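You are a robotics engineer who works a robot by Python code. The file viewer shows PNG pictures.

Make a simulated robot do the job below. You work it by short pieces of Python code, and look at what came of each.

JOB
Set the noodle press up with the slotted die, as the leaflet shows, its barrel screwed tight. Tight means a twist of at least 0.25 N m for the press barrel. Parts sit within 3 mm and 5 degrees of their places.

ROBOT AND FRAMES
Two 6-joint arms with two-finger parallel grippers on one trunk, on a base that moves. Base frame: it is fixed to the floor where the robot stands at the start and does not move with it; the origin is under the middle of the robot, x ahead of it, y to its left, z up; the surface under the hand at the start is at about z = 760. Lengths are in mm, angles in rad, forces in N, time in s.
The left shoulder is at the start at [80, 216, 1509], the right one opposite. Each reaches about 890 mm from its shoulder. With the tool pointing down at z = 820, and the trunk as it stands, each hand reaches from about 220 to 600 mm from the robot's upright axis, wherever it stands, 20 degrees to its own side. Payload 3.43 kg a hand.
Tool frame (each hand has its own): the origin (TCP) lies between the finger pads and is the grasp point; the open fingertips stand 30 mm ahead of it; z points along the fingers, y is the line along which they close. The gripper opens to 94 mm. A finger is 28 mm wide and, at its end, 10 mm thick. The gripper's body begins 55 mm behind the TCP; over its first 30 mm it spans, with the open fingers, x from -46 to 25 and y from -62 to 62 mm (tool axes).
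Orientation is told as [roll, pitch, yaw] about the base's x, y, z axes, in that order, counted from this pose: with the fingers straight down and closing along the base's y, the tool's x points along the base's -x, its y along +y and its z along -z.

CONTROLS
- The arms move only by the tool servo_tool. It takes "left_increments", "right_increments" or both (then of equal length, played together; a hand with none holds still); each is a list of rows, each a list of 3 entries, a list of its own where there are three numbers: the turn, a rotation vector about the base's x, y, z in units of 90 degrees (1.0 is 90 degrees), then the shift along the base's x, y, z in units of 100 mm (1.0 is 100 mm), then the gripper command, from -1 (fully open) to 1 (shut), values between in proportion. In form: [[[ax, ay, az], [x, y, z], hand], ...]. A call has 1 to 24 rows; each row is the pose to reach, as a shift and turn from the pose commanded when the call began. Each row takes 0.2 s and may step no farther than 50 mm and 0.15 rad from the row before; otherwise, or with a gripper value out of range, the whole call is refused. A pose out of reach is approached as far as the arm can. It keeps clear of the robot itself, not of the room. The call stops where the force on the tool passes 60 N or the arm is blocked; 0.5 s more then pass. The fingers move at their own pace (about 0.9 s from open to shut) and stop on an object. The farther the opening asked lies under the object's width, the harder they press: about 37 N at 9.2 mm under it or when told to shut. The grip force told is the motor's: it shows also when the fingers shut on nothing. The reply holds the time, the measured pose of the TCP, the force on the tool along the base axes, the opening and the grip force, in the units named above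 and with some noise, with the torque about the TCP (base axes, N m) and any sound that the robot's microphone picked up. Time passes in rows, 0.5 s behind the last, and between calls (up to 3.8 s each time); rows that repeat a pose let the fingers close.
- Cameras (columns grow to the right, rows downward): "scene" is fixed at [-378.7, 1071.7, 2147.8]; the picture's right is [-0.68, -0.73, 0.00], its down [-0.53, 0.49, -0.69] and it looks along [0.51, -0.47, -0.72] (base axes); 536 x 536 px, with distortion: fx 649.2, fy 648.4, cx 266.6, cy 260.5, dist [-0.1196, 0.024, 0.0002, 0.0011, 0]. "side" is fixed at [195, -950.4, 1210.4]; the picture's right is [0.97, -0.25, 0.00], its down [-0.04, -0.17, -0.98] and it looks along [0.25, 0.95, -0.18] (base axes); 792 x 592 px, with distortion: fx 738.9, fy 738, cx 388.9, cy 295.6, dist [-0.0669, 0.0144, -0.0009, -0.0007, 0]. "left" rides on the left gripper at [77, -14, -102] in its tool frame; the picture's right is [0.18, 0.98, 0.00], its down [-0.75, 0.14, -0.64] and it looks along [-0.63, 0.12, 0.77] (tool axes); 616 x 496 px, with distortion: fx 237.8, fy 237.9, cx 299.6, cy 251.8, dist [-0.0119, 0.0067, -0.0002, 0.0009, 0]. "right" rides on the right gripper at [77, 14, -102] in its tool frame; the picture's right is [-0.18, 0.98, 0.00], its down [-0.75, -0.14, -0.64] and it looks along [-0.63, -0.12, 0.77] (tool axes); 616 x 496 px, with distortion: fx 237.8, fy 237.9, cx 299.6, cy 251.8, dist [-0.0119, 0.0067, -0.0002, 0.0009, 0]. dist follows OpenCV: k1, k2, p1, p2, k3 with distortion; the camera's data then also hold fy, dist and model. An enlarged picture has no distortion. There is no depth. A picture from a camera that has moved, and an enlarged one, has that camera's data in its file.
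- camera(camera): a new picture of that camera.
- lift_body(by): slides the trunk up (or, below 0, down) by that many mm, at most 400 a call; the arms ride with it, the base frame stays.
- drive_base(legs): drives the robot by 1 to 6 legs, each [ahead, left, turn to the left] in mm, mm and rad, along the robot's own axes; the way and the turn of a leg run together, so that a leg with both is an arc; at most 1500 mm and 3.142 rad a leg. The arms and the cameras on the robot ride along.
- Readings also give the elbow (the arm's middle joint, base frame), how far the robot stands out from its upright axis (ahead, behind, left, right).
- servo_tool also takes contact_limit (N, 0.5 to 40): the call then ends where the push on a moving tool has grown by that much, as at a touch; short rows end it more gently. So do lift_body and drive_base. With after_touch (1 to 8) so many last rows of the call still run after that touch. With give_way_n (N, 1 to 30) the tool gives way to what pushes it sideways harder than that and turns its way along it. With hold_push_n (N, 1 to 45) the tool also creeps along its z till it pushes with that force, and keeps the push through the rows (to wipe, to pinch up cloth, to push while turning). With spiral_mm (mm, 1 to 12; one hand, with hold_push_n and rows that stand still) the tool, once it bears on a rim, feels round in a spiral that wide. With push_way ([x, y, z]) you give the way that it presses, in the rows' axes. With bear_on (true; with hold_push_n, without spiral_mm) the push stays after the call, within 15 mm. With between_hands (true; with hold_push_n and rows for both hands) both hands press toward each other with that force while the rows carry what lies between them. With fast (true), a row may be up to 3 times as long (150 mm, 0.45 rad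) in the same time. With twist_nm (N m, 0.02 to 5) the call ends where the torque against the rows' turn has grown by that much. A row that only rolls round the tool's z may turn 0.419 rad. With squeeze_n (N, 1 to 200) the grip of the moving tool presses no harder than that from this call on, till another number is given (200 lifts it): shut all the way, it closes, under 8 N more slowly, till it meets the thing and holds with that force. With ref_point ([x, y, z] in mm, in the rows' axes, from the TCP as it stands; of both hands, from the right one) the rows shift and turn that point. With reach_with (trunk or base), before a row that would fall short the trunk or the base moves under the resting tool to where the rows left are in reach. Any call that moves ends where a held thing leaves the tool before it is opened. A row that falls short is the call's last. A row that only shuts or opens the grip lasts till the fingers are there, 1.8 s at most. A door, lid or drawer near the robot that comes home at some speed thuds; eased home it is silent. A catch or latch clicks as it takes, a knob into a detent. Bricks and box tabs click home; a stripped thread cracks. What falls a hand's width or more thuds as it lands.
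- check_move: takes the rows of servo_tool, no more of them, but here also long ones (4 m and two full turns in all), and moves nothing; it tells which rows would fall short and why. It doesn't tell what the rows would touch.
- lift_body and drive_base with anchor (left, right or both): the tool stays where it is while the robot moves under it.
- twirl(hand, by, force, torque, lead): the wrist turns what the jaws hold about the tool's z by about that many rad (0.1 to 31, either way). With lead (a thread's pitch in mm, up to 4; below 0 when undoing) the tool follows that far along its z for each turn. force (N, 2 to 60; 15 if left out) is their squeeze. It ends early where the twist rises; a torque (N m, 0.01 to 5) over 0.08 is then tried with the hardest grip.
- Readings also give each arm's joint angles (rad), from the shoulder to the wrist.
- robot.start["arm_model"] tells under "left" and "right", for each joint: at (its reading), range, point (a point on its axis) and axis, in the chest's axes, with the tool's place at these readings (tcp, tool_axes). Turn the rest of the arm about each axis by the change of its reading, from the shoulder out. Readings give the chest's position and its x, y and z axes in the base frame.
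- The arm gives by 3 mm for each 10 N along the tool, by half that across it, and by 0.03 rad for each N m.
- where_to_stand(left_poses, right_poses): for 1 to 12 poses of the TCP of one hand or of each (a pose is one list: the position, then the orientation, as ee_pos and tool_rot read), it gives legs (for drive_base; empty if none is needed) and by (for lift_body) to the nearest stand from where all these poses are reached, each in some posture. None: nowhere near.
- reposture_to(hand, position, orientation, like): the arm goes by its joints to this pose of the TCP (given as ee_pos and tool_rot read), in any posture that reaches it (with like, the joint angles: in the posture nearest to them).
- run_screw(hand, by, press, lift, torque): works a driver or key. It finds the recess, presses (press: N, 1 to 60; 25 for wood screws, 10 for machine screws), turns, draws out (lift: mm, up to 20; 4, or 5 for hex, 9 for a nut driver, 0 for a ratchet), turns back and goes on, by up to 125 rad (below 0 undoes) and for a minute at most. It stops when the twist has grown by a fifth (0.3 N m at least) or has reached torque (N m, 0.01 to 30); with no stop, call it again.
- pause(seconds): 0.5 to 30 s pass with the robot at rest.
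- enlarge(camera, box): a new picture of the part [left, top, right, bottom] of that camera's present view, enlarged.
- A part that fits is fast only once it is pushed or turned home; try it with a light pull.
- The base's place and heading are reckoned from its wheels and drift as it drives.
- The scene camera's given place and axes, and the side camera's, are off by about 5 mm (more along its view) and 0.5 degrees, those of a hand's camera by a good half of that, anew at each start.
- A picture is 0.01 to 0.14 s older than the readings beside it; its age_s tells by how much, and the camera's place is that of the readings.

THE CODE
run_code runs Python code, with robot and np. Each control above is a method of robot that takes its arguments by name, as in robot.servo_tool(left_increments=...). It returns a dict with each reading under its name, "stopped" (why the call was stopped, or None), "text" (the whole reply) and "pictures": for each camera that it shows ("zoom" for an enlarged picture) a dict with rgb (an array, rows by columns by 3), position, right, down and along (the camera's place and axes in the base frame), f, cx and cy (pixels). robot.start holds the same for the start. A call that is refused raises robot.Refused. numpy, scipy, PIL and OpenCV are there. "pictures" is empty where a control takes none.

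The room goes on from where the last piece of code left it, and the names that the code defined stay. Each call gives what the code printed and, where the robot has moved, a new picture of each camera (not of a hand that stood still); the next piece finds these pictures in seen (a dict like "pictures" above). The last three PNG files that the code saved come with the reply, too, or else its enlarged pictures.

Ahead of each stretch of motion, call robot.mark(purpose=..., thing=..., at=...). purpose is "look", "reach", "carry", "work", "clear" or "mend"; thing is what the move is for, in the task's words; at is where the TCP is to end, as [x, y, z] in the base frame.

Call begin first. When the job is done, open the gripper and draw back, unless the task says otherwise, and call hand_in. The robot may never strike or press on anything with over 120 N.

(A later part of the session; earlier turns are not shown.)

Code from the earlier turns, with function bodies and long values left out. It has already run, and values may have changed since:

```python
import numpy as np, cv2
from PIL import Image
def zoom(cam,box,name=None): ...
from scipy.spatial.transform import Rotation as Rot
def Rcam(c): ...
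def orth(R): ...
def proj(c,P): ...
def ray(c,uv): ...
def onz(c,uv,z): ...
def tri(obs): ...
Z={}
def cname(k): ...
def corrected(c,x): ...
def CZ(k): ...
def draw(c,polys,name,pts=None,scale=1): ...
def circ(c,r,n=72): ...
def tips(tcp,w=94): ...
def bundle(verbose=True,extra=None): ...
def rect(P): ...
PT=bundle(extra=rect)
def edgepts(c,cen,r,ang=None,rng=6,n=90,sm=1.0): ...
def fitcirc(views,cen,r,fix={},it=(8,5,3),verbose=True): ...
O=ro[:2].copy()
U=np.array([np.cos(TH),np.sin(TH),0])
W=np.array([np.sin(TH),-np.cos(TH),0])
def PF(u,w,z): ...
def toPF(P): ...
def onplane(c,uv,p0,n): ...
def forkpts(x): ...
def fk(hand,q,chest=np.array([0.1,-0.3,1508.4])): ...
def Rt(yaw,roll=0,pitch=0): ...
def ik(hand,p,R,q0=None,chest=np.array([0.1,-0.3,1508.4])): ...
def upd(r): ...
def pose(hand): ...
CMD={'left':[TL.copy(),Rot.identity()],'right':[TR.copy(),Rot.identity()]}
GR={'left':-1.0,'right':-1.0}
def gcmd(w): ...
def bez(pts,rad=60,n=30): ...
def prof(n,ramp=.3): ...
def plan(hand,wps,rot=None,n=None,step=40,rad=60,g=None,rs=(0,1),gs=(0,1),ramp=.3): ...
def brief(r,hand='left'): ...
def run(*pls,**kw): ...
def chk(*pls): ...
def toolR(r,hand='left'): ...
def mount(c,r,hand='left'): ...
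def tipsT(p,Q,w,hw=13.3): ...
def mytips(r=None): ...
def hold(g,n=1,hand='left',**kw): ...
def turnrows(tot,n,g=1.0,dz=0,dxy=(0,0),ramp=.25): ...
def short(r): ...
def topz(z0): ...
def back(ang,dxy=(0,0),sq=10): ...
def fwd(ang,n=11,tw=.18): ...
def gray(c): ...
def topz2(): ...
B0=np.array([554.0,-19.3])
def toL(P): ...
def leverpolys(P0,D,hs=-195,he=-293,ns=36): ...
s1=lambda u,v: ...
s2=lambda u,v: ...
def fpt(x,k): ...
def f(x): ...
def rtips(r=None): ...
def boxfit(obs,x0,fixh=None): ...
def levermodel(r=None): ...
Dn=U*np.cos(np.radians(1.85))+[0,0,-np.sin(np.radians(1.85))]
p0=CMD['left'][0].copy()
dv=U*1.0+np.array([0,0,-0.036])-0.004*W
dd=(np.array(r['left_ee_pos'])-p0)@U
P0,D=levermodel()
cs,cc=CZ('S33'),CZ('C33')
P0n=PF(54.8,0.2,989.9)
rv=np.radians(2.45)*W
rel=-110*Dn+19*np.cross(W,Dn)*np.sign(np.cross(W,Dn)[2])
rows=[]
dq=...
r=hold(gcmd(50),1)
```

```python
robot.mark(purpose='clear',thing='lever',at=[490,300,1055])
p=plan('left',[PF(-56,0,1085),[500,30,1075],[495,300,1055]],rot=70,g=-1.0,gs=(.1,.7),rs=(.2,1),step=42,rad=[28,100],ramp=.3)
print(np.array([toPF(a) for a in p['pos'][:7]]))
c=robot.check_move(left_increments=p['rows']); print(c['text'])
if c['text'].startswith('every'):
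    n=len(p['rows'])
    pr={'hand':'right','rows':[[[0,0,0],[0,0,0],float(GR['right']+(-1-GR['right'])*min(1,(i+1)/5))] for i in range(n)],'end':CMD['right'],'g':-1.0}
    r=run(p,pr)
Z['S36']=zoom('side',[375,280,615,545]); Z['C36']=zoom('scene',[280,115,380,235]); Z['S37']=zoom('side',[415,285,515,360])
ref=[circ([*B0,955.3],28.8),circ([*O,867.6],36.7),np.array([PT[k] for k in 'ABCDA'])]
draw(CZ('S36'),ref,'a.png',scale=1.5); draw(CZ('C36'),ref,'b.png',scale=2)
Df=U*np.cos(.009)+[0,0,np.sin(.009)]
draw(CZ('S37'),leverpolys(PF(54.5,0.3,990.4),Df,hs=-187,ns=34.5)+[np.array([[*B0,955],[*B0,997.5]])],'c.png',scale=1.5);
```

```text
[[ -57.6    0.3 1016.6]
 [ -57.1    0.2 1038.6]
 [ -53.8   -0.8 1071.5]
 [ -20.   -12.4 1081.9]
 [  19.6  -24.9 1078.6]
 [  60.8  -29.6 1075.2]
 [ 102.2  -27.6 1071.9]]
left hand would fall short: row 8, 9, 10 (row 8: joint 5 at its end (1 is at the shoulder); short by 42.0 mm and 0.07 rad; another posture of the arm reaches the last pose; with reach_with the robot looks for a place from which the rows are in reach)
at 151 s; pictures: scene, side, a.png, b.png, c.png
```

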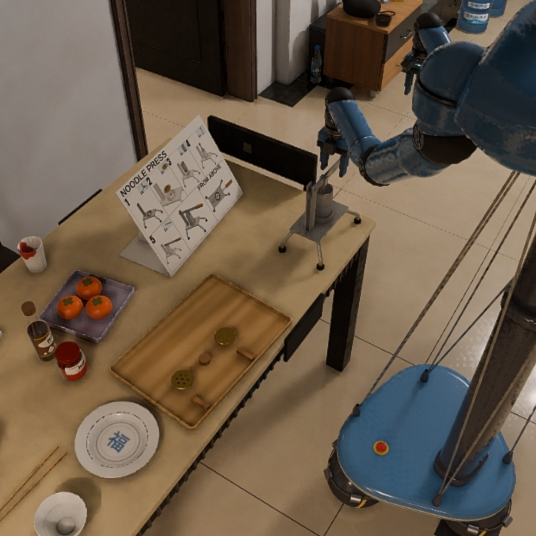

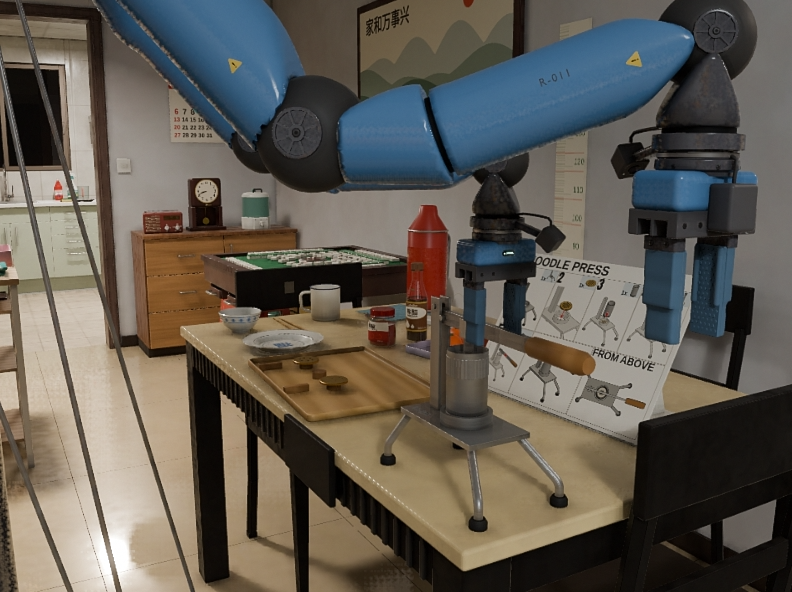

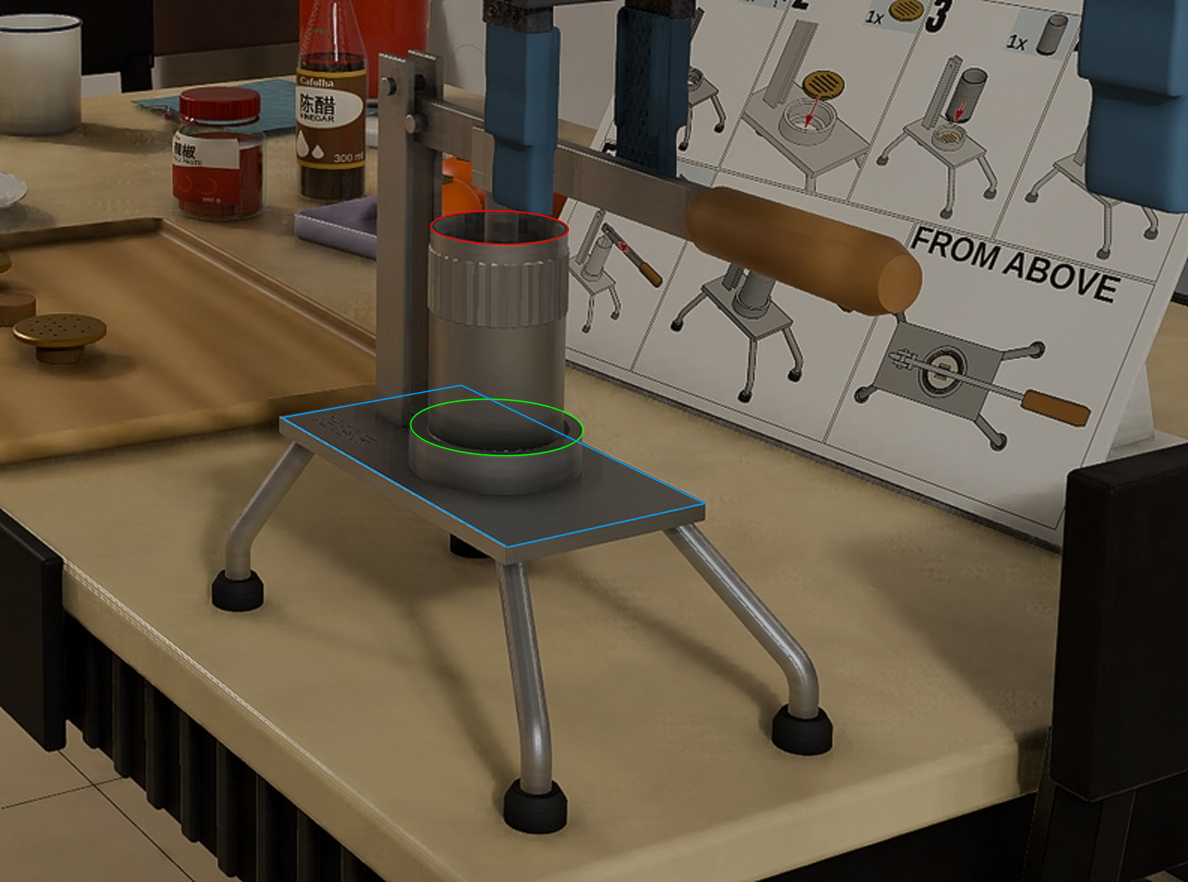

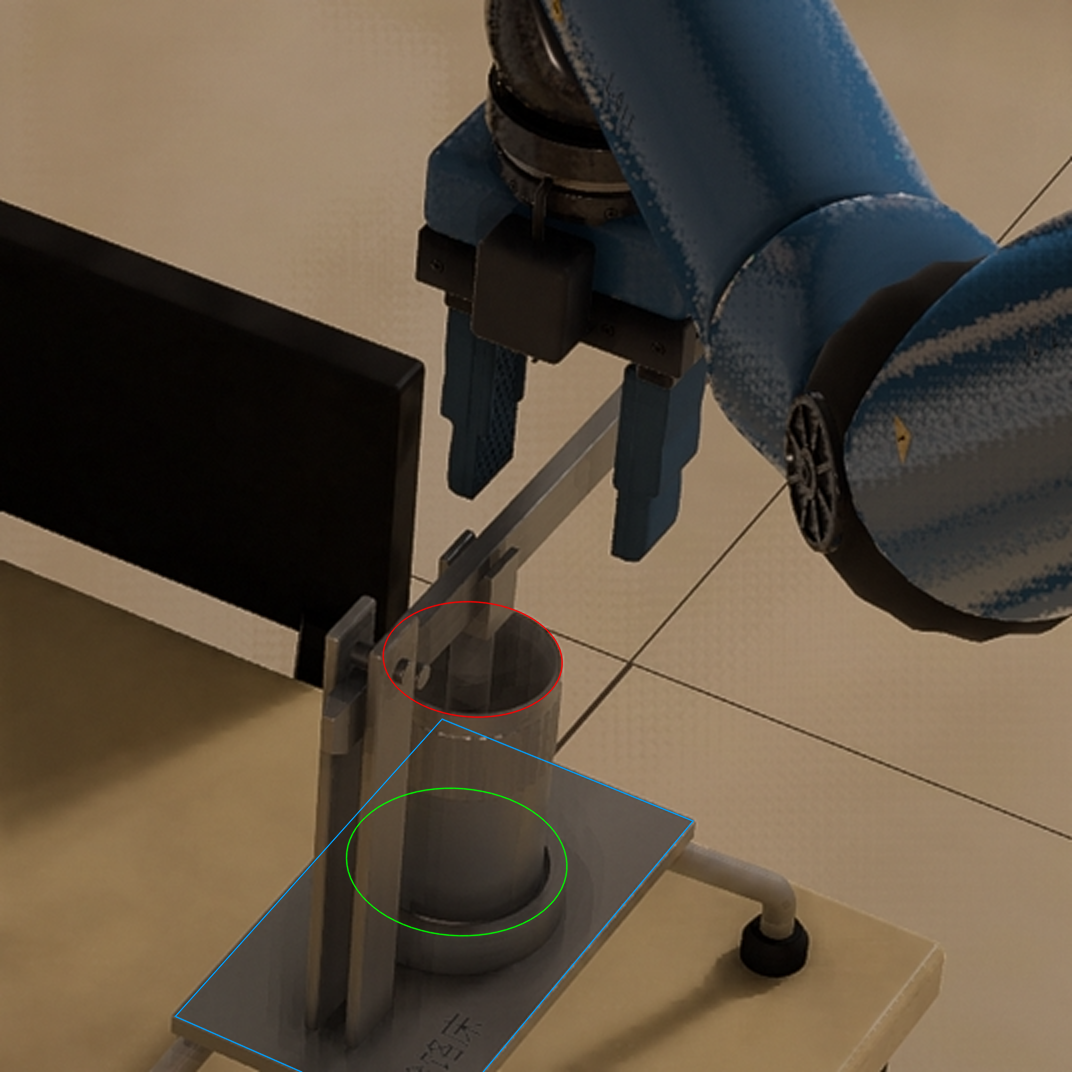

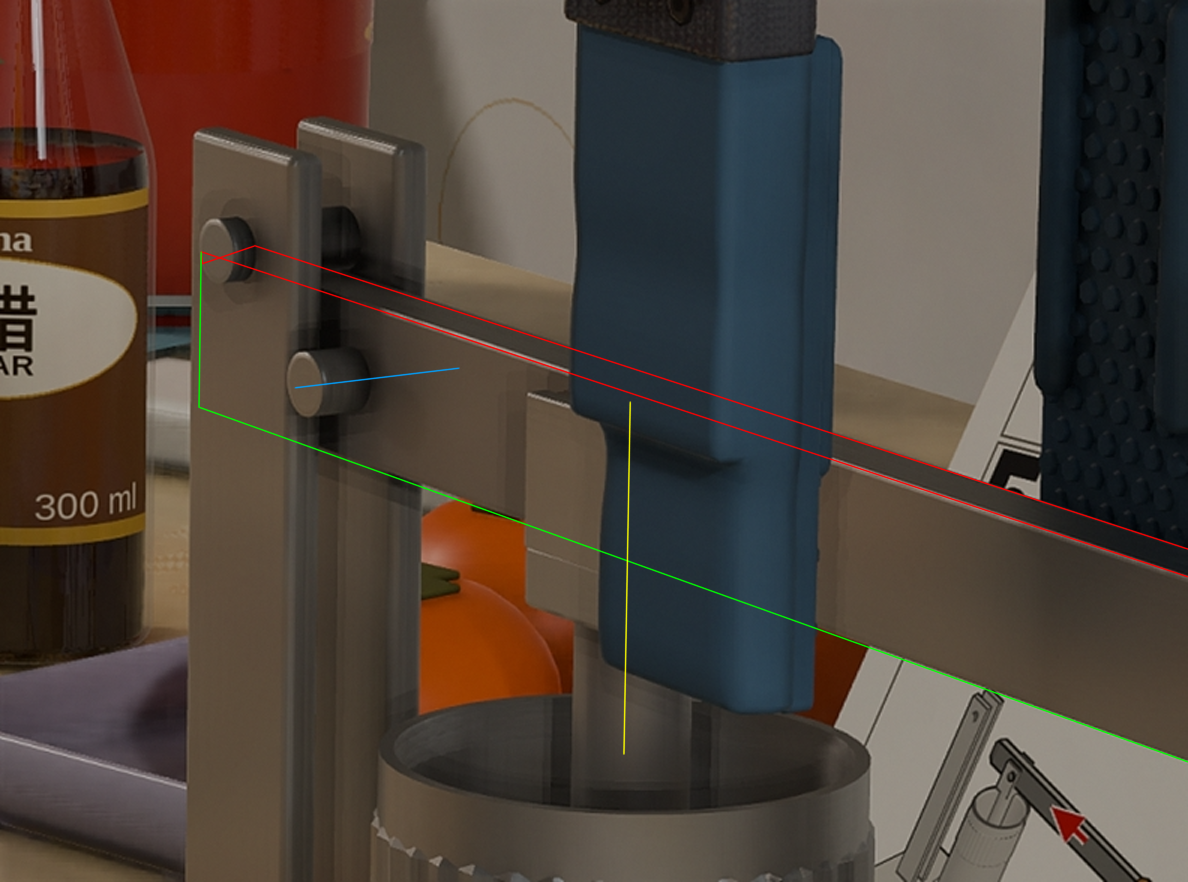

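```python
p=plan('left',[PF(-56,0,1090),[555,60,1085],[535,340,1060]],rot=85,g=-1.0,gs=(.1,.7),rs=(.2,1),step=42,rad=[28,100],ramp=.3)
print(np.array([toPF(a) for a in p['pos'][:8]]))
c=robot.check_move(left_increments=p['rows']); print(c['text'])
if c['text'].startswith('every'):
    robot.mark(purpose='clear',thing='lever',at=[535,340,1060])
    n=len(p['rows'])
    pr={'hand':'right','rows':[[[0,0,0],[0,0,0],float(GR['right']+(-1-GR['right'])*min(1,(i+1)/5))] for i in range(n)],'end':CMD['right'],'g':-1.0}
    r=run(p,pr); print(r['right_width'])
Z['S36']=zoom('side',[375,280,615,545]); Z['C36']=zoom('scene',[280,115,380,235]); Z['S37']=zoom('side',[415,285,515,360])
draw(CZ('S36'),ref,'a.png',scale=1.5); draw(CZ('C36'),ref,'b.png',scale=2)
draw(CZ('S37'),leverpolys(PF(54.5,0.3,990.4),Df,hs=-187,ns=34.5)+[np.array([[*B0,955],[*B0,997.5]])],'c.png',scale=1.5);
```

```text
[[ -57.6    0.3 1016. ]
 [ -57.2    0.2 1036.7]
 [ -56.1    0.2 1068.3]
 [ -28.5    4.2 1089. ]
 [  12.4   10.5 1087.4]
 [  53.3   17.  1085.4]
 [  94.2   23.8 1082.7]
 [ 135.    30.8 1079.6]]
every row is in reach
t 154.5 stopped: None | pos [534.1, 340.9, 1060.3] rot [-0.17  0.   85.14] F [-0.8, -0.2, 0.3] T [0.02, 0.01, 0.01] w 93.6 gf 0.1 chest [1.3, -1.0, 1508.4]
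   cmd [ 535.  340. 1060.] fk [ 535.   340.4 1060.3] q [0.271, 0.358, 0.0, 1.592, 0.002, -1.946, 1.216] base [-0.7, -0.3, -0.003]
    ["left joints allow a turn about the tool's z of: [4.189, -1.745]", "right joints allow a turn about the tool's z of: [2.094, -3.84]"]
93.7
at 154 s; pictures: scene, right, left, side, a.png, b.png, c.png
```

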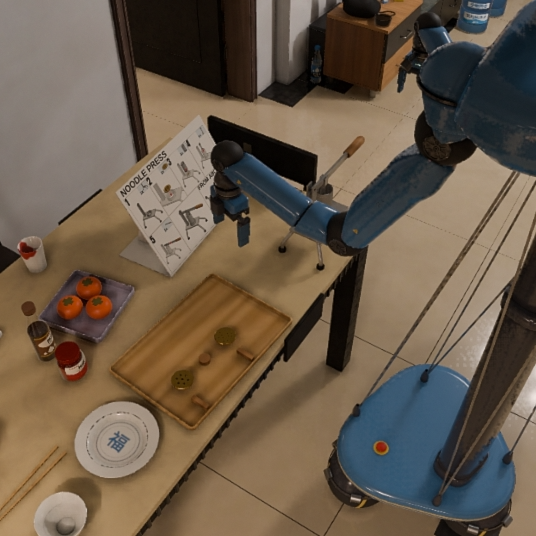

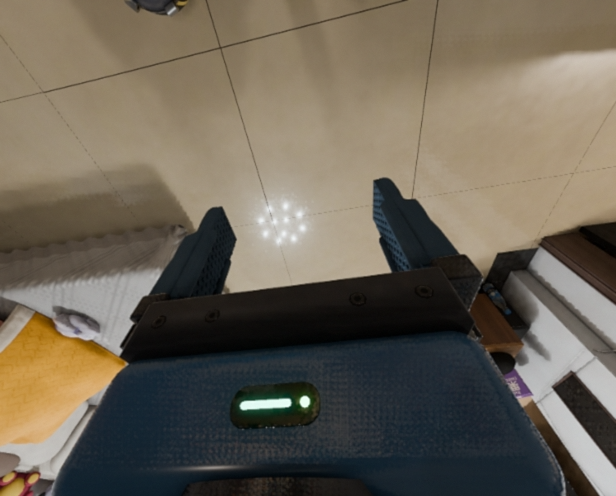

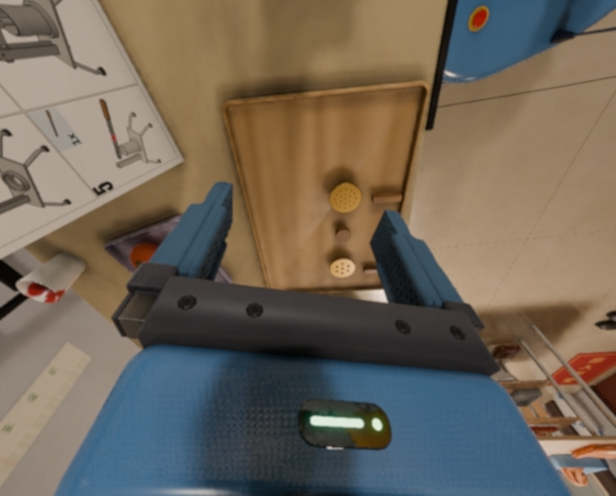

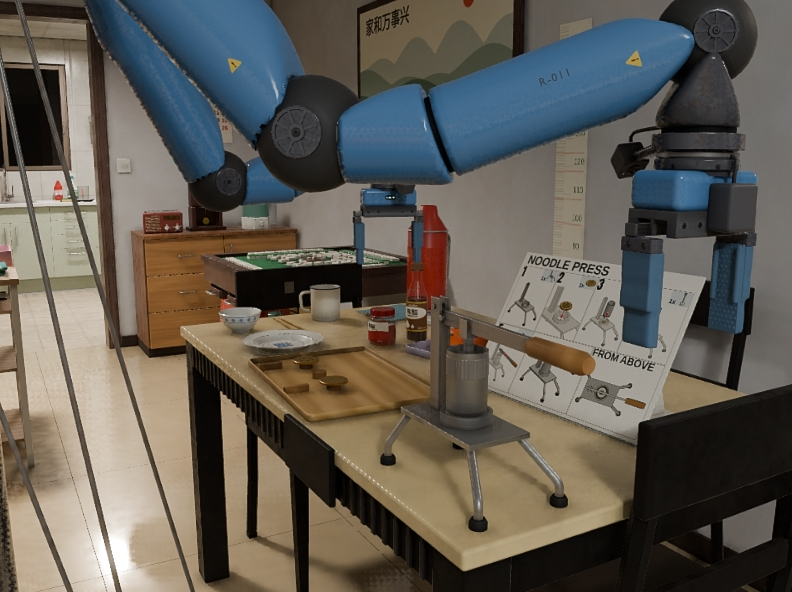

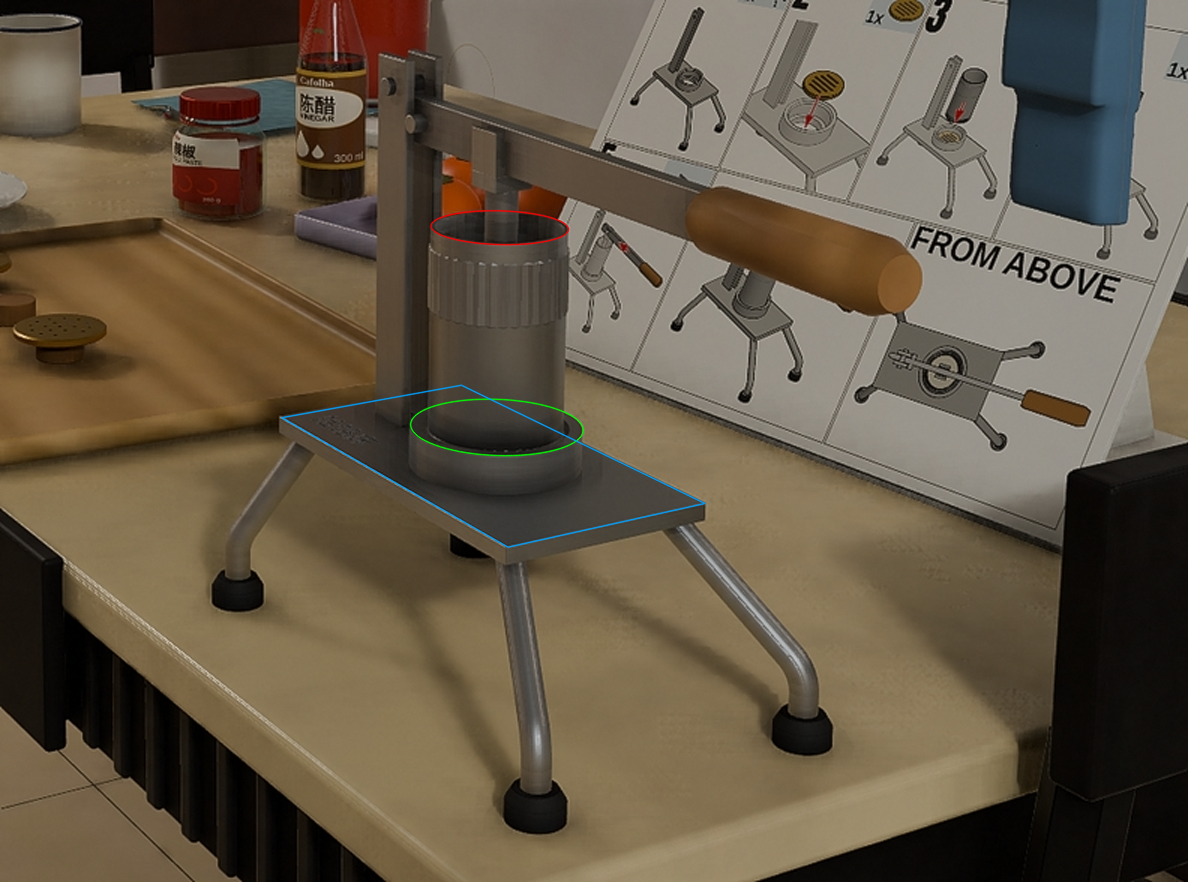

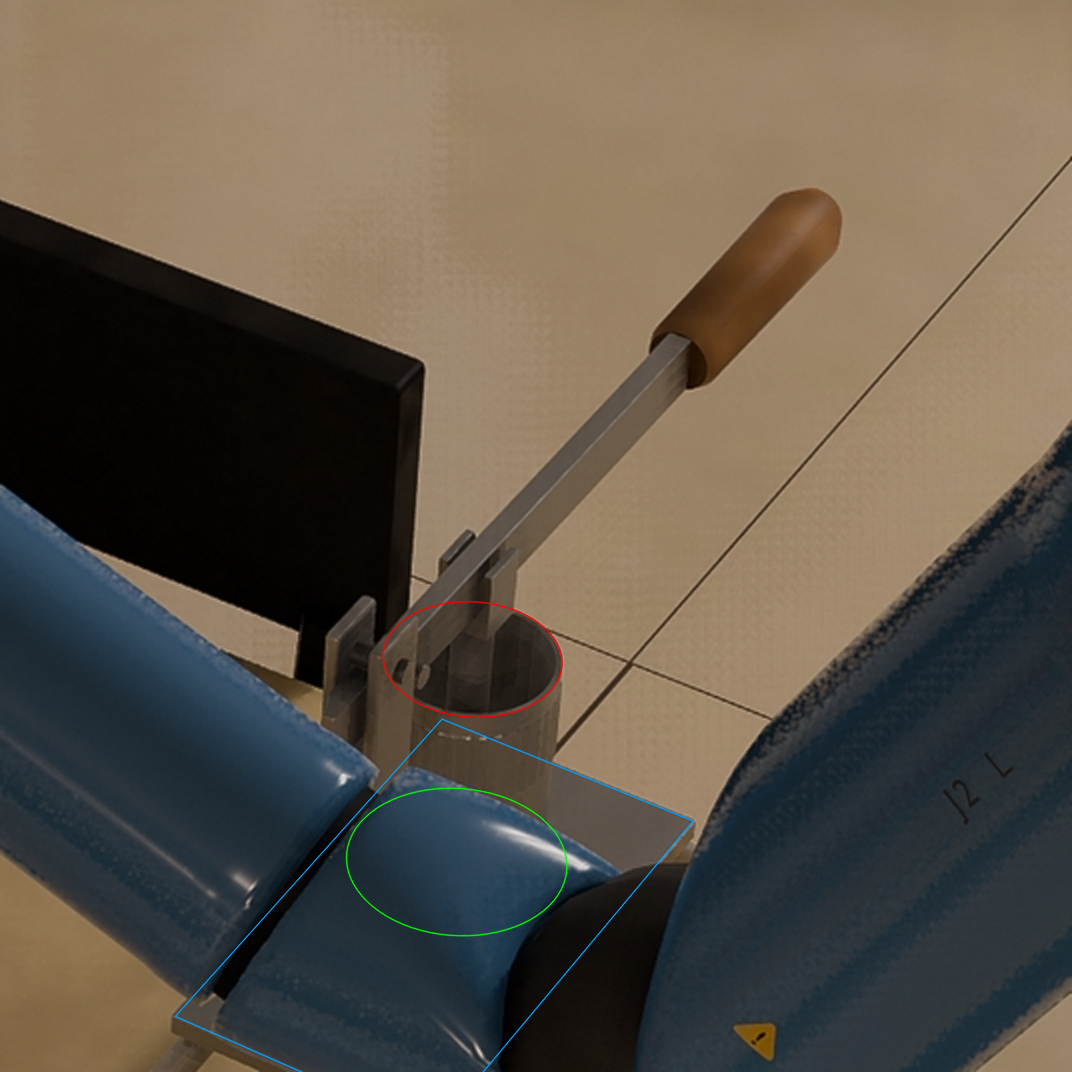

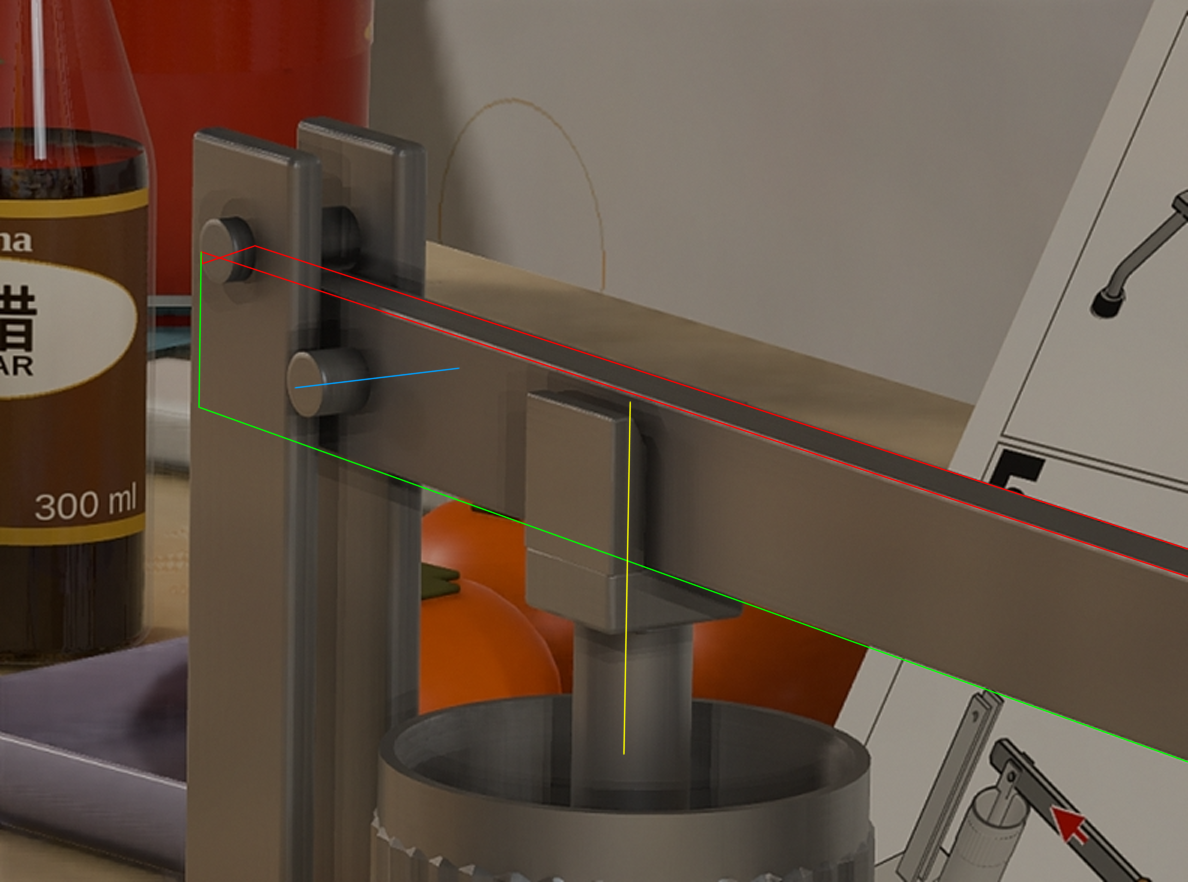

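```python
n=zoom('side',[415,320,520,435]); a=Z['S15']['rgb'][185:320,270:520]; b=n['rgb'][185:320,270:520]
print(cv2.phaseCorrelate(cv2.cvtColor(a[15:100,40:210],cv2.COLOR_RGB2GRAY).astype(np.float32),cv2.cvtColor(b[15:100,40:210],cv2.COLOR_RGB2GRAY).astype(np.float32)))
Image.fromarray(cv2.resize(np.vstack([a,b]),None,fx=3,fy=3,interpolation=cv2.INTER_CUBIC)).save('a.png')
```

```text
((0.10983917891691419, 0.006419340797080508), 0.9388607771602677)
at 154 s; pictures: a.png
```

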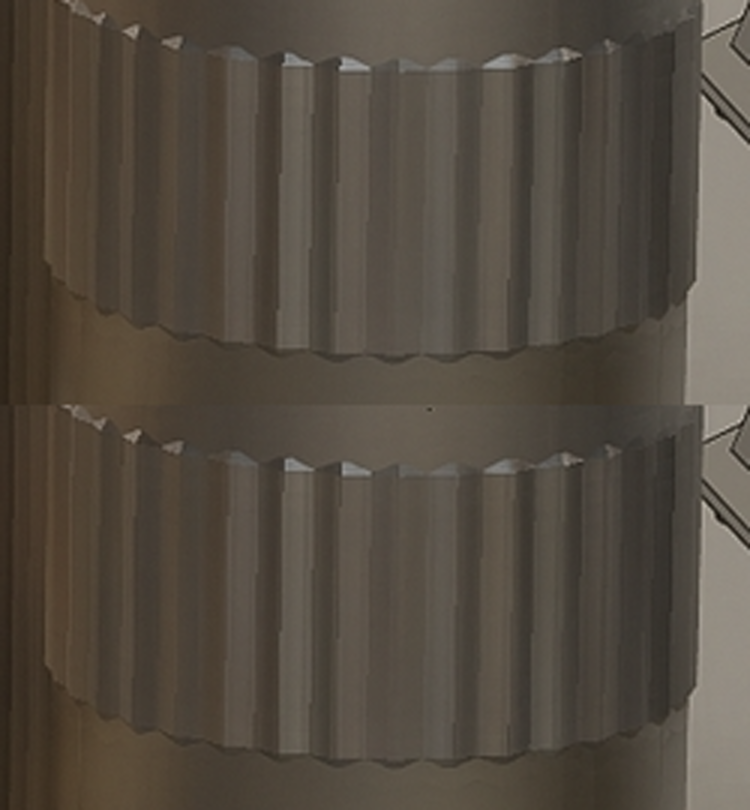

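Request:
hand_in()

```text
Handed in.
```

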